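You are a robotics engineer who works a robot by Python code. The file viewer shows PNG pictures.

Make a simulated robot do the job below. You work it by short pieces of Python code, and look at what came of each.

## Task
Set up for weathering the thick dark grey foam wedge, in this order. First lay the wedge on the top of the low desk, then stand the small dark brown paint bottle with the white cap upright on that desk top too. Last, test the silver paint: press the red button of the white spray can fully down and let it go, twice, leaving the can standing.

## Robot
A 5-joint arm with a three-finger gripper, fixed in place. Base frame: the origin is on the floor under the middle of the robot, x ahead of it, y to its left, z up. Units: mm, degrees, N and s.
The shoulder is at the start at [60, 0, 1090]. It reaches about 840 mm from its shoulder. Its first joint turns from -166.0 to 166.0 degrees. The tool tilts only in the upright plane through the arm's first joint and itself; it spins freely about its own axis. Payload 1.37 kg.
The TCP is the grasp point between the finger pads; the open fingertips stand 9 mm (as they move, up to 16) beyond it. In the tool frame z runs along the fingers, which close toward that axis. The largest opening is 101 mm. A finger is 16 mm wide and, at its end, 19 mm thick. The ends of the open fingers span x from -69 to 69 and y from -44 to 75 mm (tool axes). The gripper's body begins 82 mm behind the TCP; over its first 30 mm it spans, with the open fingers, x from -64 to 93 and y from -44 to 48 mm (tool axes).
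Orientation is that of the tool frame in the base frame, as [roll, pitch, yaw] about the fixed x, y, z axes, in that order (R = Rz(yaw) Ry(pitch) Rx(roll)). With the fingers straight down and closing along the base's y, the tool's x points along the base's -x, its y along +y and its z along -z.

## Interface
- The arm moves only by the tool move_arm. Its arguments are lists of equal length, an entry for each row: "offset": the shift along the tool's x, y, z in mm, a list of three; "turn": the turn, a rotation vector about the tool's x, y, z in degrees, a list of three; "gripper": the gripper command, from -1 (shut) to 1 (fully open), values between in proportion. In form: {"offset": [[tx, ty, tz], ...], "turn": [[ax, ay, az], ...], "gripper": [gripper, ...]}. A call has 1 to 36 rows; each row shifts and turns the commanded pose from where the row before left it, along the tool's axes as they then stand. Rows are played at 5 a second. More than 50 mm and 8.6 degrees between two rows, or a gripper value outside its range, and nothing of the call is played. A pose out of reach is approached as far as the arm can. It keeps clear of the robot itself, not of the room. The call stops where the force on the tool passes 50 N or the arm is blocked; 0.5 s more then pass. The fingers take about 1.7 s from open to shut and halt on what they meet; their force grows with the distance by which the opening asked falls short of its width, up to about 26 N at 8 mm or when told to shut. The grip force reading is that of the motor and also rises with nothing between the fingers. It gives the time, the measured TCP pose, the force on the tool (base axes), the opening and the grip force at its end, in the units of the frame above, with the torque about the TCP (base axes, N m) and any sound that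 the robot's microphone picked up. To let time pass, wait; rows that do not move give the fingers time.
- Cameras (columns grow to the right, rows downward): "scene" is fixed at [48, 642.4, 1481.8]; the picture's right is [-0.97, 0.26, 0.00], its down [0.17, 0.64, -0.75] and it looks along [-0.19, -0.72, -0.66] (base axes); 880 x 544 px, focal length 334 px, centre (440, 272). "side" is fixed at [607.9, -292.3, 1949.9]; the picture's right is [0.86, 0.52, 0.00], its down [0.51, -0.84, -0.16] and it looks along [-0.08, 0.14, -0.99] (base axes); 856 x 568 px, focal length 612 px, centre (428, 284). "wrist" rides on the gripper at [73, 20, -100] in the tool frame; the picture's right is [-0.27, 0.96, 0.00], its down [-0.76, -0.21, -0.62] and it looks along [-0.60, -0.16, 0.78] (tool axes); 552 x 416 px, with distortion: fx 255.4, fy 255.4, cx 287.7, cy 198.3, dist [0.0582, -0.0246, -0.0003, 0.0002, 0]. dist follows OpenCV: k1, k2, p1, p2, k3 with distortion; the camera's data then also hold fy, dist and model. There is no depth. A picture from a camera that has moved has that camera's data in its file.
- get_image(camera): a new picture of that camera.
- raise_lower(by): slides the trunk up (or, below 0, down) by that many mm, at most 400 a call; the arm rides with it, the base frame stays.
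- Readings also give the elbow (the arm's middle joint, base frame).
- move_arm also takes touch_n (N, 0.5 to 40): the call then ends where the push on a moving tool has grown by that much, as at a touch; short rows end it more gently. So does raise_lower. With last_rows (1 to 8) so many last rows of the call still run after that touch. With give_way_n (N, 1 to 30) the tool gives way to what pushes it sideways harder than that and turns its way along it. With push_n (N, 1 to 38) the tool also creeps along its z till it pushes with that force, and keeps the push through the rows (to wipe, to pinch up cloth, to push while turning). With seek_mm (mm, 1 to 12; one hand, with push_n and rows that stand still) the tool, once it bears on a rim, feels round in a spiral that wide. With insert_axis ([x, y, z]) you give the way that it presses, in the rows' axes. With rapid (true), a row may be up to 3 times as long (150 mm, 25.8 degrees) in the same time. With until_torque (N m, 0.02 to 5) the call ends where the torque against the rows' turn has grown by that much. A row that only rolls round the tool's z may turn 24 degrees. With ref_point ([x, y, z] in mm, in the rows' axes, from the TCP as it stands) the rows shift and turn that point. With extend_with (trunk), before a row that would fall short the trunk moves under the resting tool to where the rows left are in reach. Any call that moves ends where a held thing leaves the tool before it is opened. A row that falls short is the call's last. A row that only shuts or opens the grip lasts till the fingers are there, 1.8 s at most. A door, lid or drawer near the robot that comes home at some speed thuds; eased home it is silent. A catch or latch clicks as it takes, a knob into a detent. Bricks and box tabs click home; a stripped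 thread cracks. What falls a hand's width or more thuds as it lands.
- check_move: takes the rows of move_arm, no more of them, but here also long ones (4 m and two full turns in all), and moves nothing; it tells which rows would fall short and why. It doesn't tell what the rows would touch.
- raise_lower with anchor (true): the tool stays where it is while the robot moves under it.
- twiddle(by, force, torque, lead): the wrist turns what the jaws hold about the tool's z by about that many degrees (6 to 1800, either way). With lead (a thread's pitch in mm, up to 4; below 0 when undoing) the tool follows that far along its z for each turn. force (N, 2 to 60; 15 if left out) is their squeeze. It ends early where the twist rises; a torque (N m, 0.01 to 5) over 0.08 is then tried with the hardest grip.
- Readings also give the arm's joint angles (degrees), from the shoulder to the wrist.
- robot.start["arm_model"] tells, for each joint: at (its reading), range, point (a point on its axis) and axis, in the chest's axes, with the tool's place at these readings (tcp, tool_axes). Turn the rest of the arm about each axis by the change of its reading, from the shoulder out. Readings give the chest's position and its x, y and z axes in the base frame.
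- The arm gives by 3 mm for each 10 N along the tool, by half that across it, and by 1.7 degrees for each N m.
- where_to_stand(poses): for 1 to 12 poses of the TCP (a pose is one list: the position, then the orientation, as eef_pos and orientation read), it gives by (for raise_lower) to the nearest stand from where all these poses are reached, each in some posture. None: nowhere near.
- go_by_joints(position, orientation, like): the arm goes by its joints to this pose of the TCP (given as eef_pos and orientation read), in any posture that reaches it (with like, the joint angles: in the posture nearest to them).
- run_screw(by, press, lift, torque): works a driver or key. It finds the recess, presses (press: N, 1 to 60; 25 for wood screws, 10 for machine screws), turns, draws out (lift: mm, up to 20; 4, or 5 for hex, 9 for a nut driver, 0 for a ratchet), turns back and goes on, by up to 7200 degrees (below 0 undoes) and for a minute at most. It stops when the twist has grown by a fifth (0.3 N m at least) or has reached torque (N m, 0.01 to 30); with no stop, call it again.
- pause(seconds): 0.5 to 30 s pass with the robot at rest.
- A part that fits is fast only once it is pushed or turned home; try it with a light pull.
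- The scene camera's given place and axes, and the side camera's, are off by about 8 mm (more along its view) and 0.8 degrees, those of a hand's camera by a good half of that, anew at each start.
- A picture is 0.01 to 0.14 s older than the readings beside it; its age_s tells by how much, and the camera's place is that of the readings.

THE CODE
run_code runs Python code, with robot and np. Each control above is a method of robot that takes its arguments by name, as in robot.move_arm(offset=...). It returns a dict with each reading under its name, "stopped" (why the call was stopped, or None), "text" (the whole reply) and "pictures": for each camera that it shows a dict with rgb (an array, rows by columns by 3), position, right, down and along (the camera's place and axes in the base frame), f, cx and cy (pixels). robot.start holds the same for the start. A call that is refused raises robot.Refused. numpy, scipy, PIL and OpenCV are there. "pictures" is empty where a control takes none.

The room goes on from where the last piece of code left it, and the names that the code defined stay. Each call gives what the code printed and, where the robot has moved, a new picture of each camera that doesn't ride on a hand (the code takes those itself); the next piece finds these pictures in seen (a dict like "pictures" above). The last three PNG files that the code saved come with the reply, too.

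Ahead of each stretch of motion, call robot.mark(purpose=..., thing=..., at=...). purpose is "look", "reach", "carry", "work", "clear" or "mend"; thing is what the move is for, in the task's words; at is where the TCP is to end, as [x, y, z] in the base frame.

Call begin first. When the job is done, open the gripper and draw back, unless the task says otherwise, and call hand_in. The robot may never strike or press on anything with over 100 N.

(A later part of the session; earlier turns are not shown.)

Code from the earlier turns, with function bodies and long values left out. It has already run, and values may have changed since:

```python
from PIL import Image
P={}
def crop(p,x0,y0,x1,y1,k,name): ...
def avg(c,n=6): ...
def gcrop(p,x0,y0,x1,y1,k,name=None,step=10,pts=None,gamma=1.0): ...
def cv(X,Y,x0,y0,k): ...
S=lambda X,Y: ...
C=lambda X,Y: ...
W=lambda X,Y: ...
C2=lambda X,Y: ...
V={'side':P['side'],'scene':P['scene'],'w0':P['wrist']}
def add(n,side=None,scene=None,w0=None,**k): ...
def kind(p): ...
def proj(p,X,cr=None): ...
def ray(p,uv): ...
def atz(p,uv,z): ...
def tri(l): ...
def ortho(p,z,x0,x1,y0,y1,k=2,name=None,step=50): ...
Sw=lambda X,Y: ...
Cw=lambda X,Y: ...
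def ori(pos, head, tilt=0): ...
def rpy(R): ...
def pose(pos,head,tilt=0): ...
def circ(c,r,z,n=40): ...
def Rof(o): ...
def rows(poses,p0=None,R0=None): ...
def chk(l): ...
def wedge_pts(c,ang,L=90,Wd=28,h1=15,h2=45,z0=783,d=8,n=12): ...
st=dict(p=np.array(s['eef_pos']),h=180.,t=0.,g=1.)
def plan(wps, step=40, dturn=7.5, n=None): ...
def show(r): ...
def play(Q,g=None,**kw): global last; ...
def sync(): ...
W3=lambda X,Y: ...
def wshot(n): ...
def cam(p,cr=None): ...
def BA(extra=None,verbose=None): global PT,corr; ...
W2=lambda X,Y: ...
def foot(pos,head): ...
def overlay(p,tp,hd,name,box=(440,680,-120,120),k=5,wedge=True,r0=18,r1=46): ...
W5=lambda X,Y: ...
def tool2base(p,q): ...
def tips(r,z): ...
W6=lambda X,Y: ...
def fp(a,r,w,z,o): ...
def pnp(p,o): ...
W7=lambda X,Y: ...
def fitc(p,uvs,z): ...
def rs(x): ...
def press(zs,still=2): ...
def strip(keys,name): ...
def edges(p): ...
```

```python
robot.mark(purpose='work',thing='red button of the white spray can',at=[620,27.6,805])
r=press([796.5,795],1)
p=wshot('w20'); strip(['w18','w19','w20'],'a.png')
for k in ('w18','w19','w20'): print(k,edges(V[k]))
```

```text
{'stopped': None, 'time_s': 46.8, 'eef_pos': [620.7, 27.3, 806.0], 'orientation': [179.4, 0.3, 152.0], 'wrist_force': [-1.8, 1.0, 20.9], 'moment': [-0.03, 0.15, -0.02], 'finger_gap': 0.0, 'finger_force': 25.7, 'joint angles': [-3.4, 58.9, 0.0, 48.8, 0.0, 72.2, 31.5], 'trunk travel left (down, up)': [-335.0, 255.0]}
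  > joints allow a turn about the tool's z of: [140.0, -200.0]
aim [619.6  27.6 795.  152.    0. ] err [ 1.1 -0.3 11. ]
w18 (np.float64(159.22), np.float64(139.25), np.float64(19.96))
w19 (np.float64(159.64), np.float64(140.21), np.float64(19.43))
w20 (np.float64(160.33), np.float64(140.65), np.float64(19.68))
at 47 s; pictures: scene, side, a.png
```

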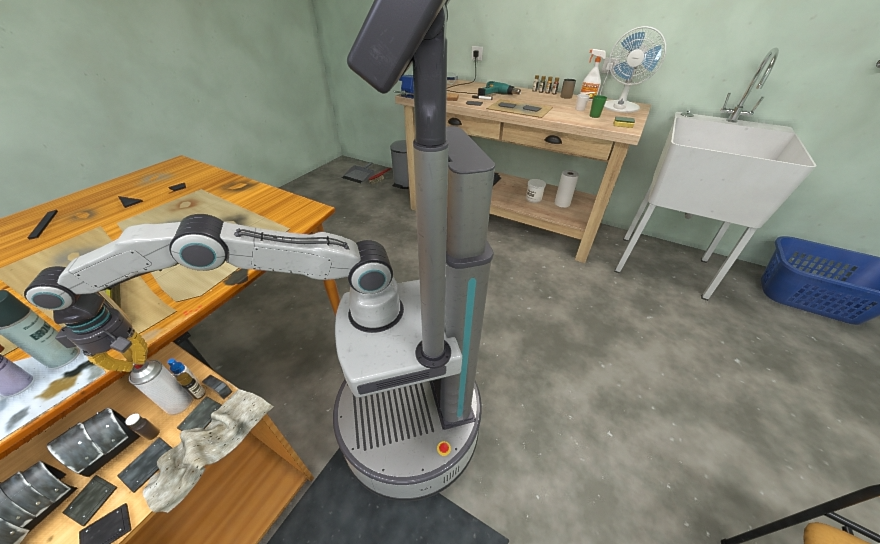

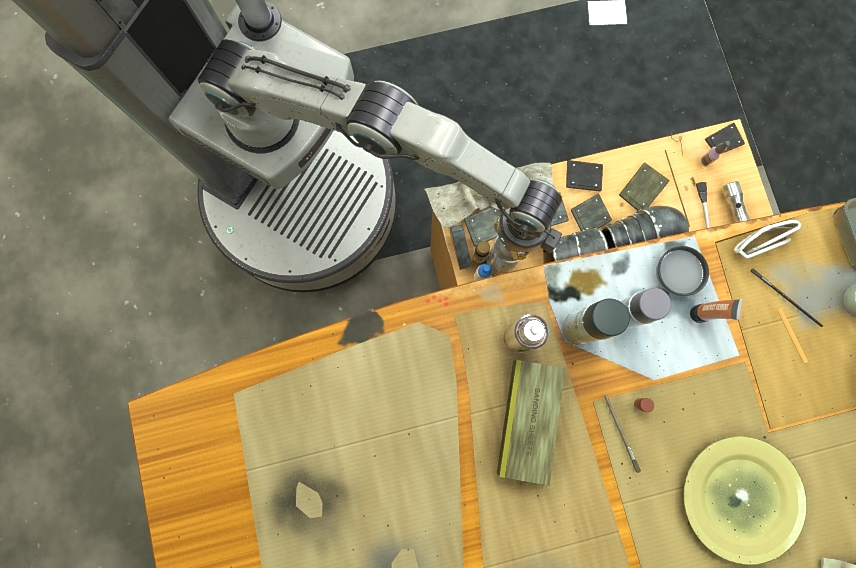

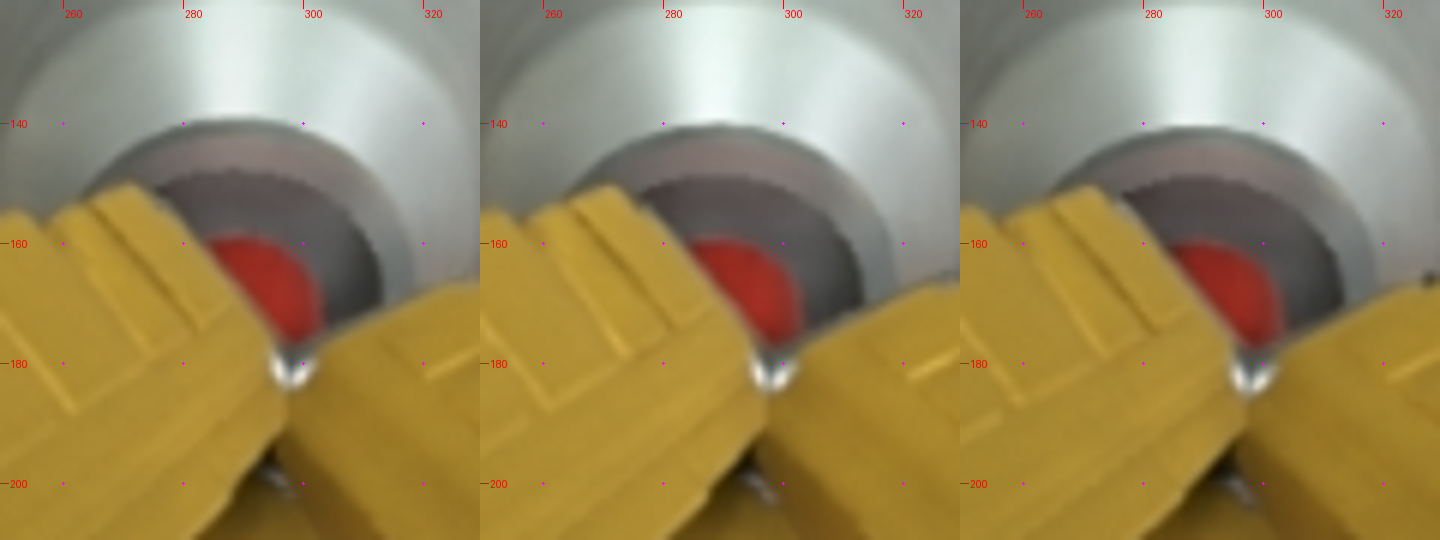

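```python
robot.mark(purpose='work',thing='red button of the white spray can',at=[619.6,27.6,821])
r=press([801,809,817,821],0)
p=wshot('w21'); print(edges(p))
if abs(r['wrist_force'][2])<2.5 and np.linalg.norm(np.array(r['eef_pos'])-st['p'])<3.5:
    robot.mark(purpose='work',thing='red button of the white spray can',at=[620,27.6,805])
    r=press([816,811,807,803,799,796],2)
    p=wshot('w22'); print(edges(p)); strip(['w20','w21','w22'],'a.png')
```

```text
{'stopped': None, 'time_s': 48.1, 'eef_pos': [619.5, 27.4, 821.8], 'orientation': [179.6, 0.1, 151.9], 'wrist_force': [-0.5, 0.2, -0.8], 'moment': [0.0, 0.03, -0.03], 'finger_gap': 0.0, 'finger_force': 22.7, 'joint angles': [-3.4, 57.8, 0.0, 47.5, 0.0, 75.0, 31.4], 'trunk travel left (down, up)': [-335.0, 255.0]}
  > joints allow a turn about the tool's z of: [140.0, -200.0]
aim [619.6  27.6 821.  152.    0. ] err [-0.1 -0.2  0.8]
(np.float64(148.57), np.float64(127.99), np.float64(20.58))
{'stopped': None, 'time_s': 49.7, 'eef_pos': [618.6, 26.5, 806.6], 'orientation': [179.4, 0.3, 151.9], 'wrist_force': [-2.8, 0.9, 16.6], 'moment': [-0.01, 0.09, 0.03], 'finger_gap': 0.0, 'finger_force': 22.4, 'joint angles': [-3.3, 58.7, 0.0, 49.2, 0.0, 72.1, 31.3], 'trunk travel left (down, up)': [-335.0, 255.0]}
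  > mean force: [-1.78, 0.4, 16.99]
  > joints allow a turn about the tool's z of: [140.0, -200.0]
  > heard: click
aim [619.6  27.6 796.  152.    0. ] err [-1.  -1.1 10.6]
(np.float64(159.52), np.float64(139.75), np.float64(19.77))
at 50 s; pictures: scene, side, a.png
```

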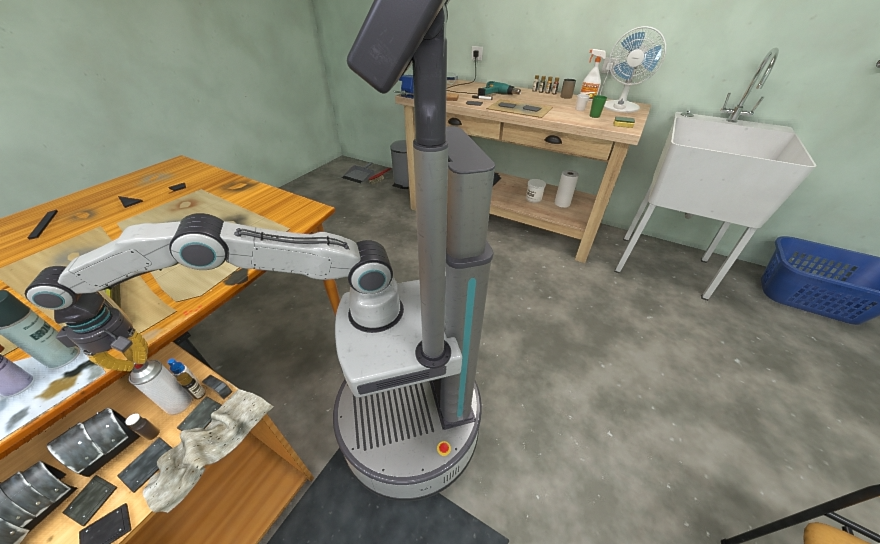

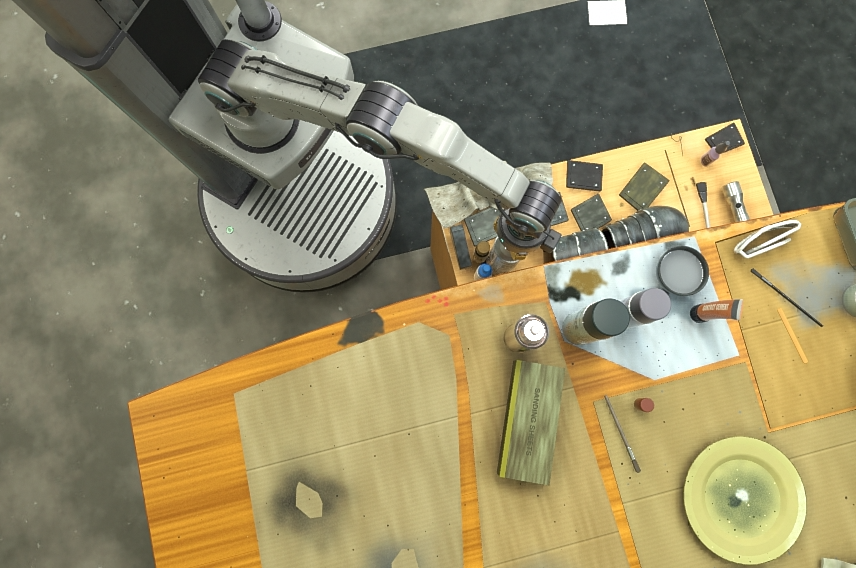

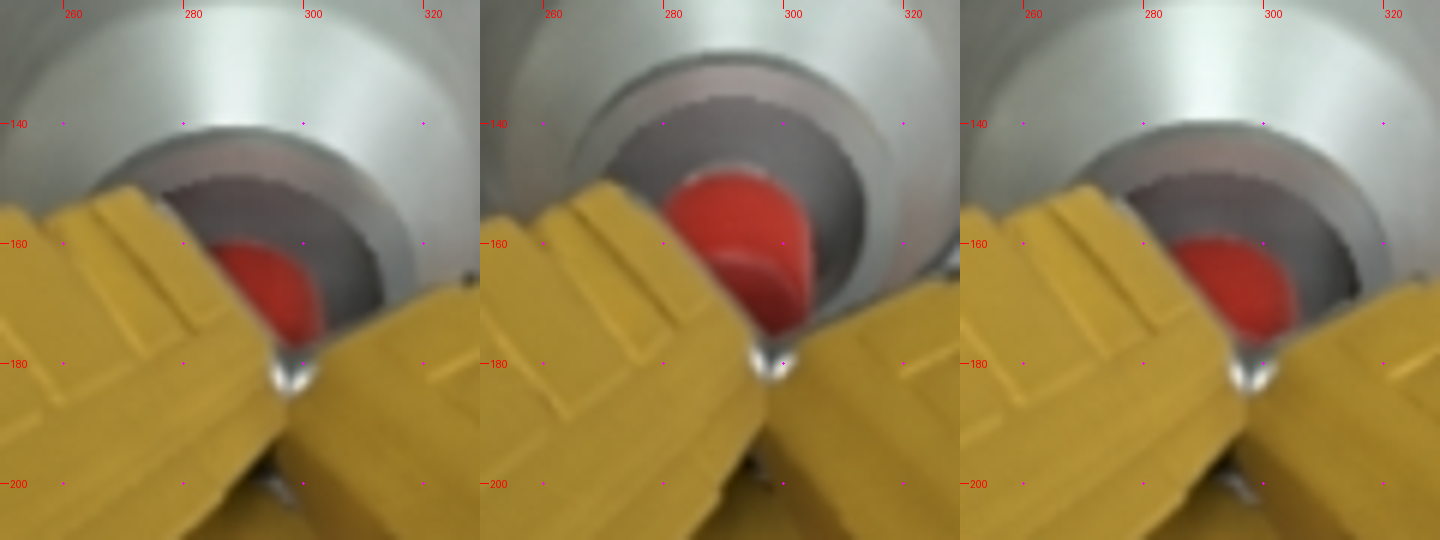

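```python
robot.mark(purpose='clear',thing='red button of the white spray can',at=[520,20,950])
Q0=np.array([[619.6,27.6,z,152,0] for z in (802,811,823,840)])
Q=np.r_[Q0,[[616,27,865,152,0],[605,26,892,152,0],[585,25,916,152,0],[558,23,935,152,0],[534,21,946,152,0],[520,20,950,152,0]]]
r=play(Q,[-1,-1,-1,-1,-0.6,-0.2,0.2,0.6,1,1])
p=wshot('w23'); gcrop(p,0,0,552,416,2,'a.png',step=80)
e=avg('side',3); o=Image.new('RGB',(1500,1000))
o.paste(Image.fromarray(P['side']['rgb'][110:360,400:775]).resize((750,500),Image.BICUBIC),(0,0)); o.paste(Image.fromarray(e['rgb'][110:360,400:775]).resize((750,500),Image.BICUBIC),(750,0))
e2=avg('scene',3)
o.paste(Image.fromarray(P['scene']['rgb'][330:530,0:300]).resize((750,500),Image.BICUBIC),(0,500)); o.paste(Image.fromarray(e2['rgb'][330:530,0:300]).resize((750,500),Image.BICUBIC),(750,500)); o.save('b.png')
```

```text
{'stopped': None, 'time_s': 52.8, 'eef_pos': [521.4, 18.7, 950.6], 'orientation': [179.6, -0.2, 152.0], 'wrist_force': [0.1, -0.2, -0.3], 'moment': [0.03, -0.02, 0.02], 'finger_gap': 98.9, 'finger_force': 0.1, 'joint angles': [-3.2, 31.7, 0.0, 71.2, 0.0, 77.6, 31.2], 'trunk travel left (down, up)': [-335.0, 255.0]}
  > joints allow a turn about the tool's z of: [140.0, -200.0]
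aim [520.  20. 950. 152.   0.] err [ 1.4 -1.3  0.6]
at 53 s; pictures: scene, side, a.png, b.png
```

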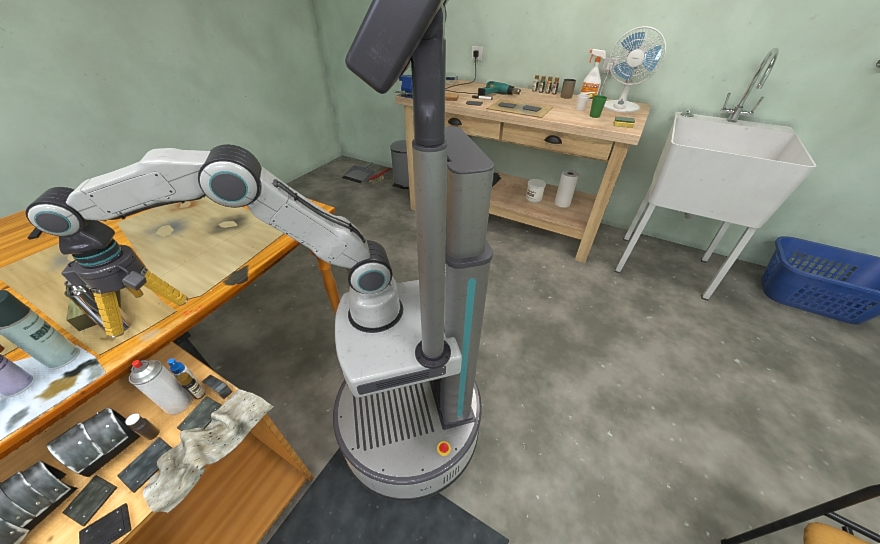

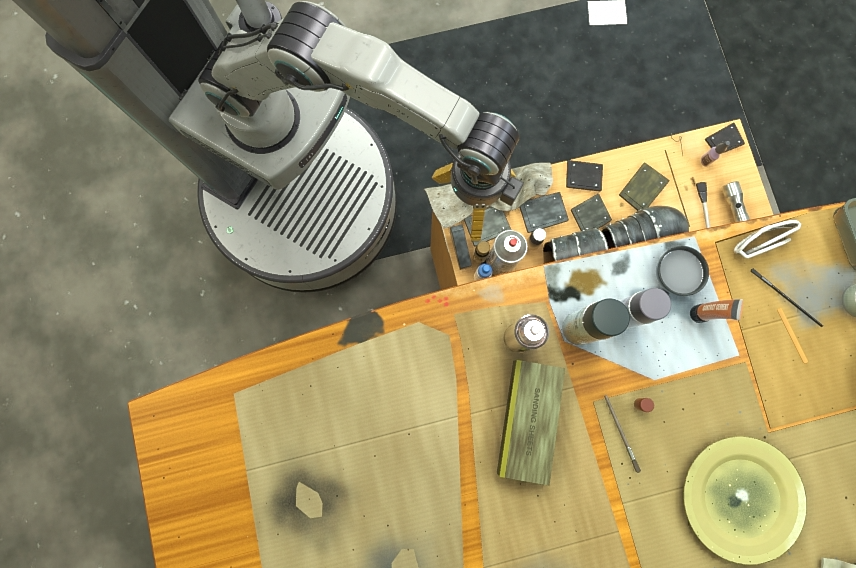

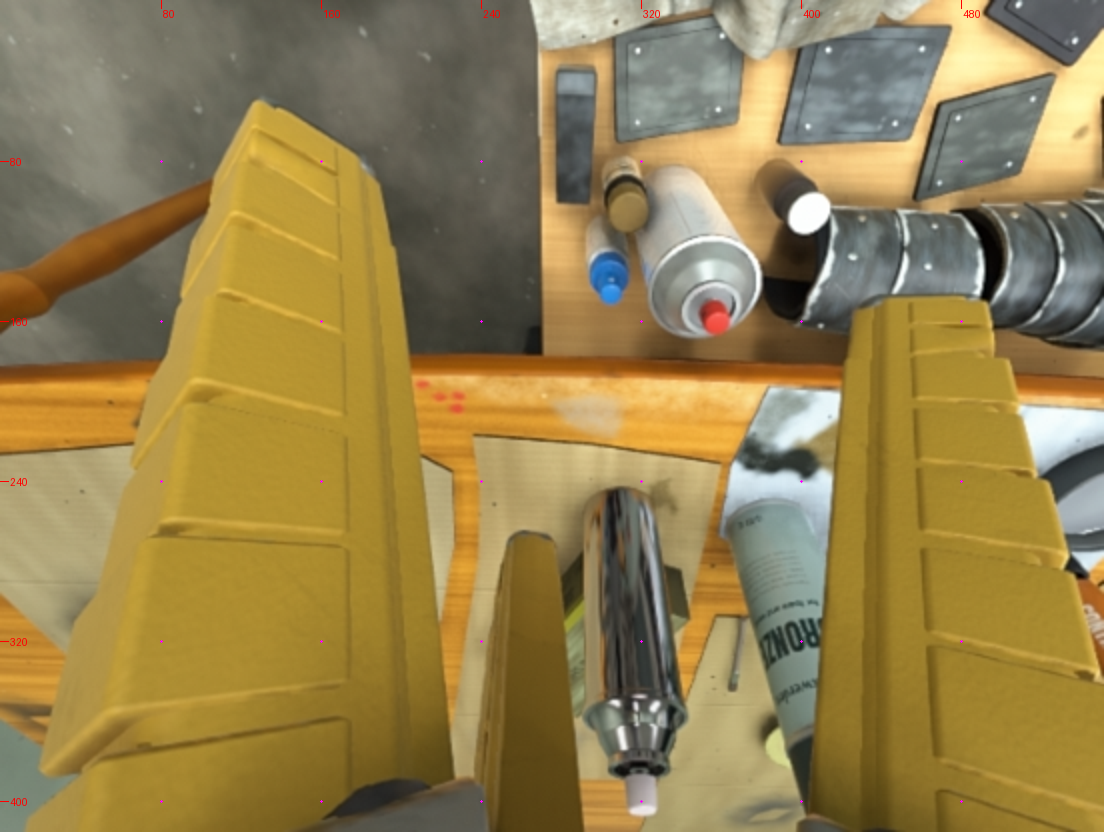

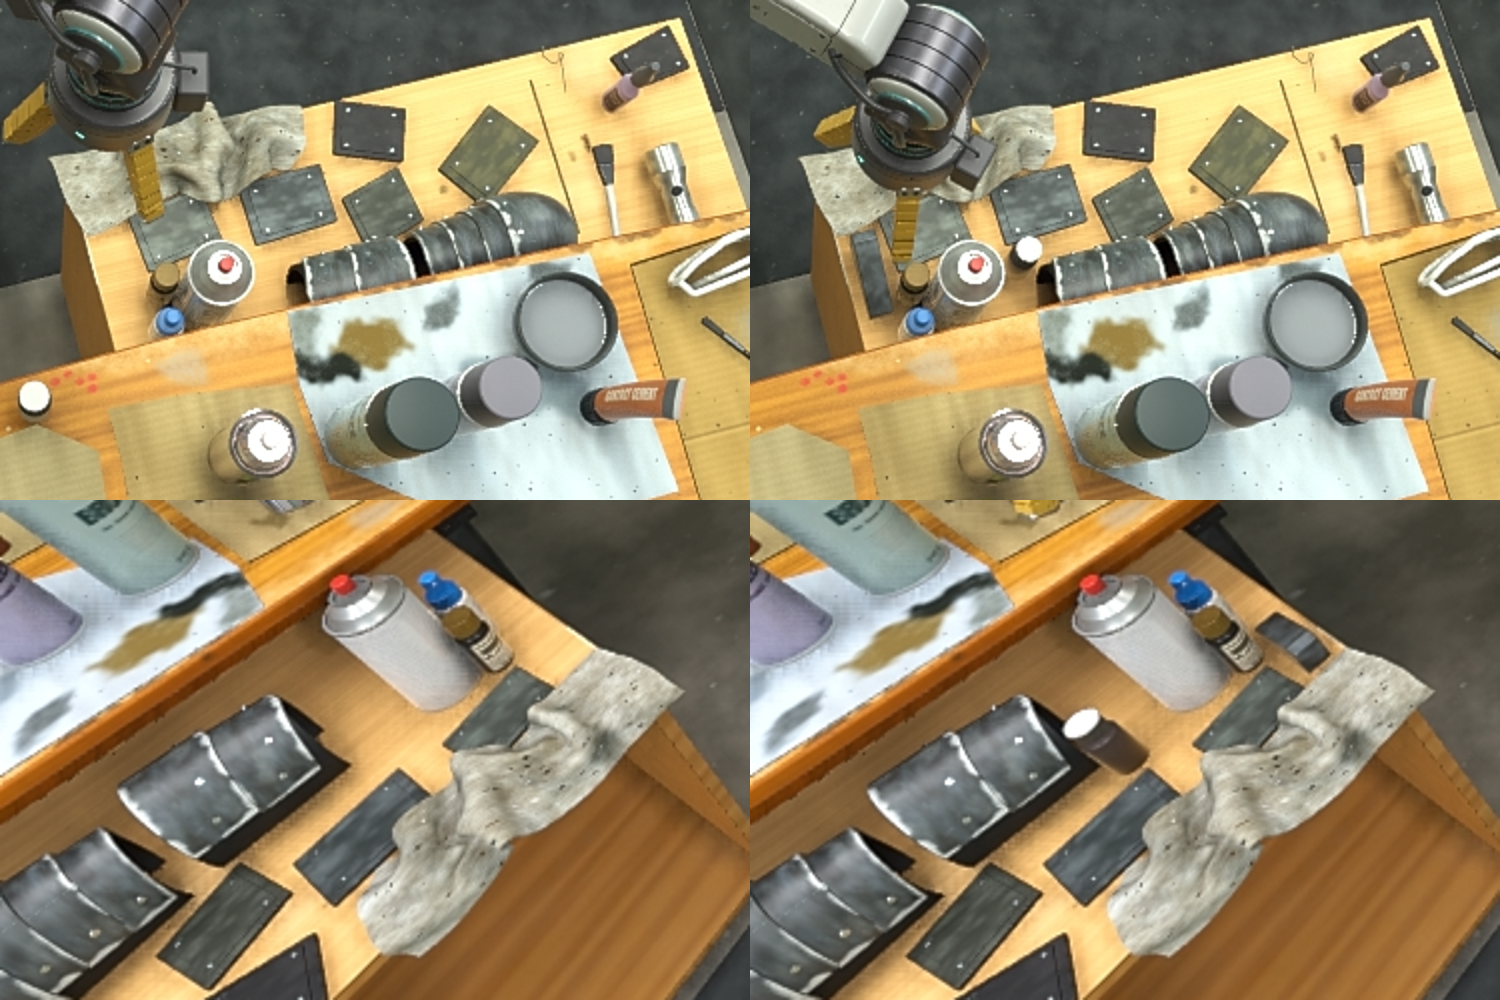

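Request:
hand_in()

```text
Handed in.
```

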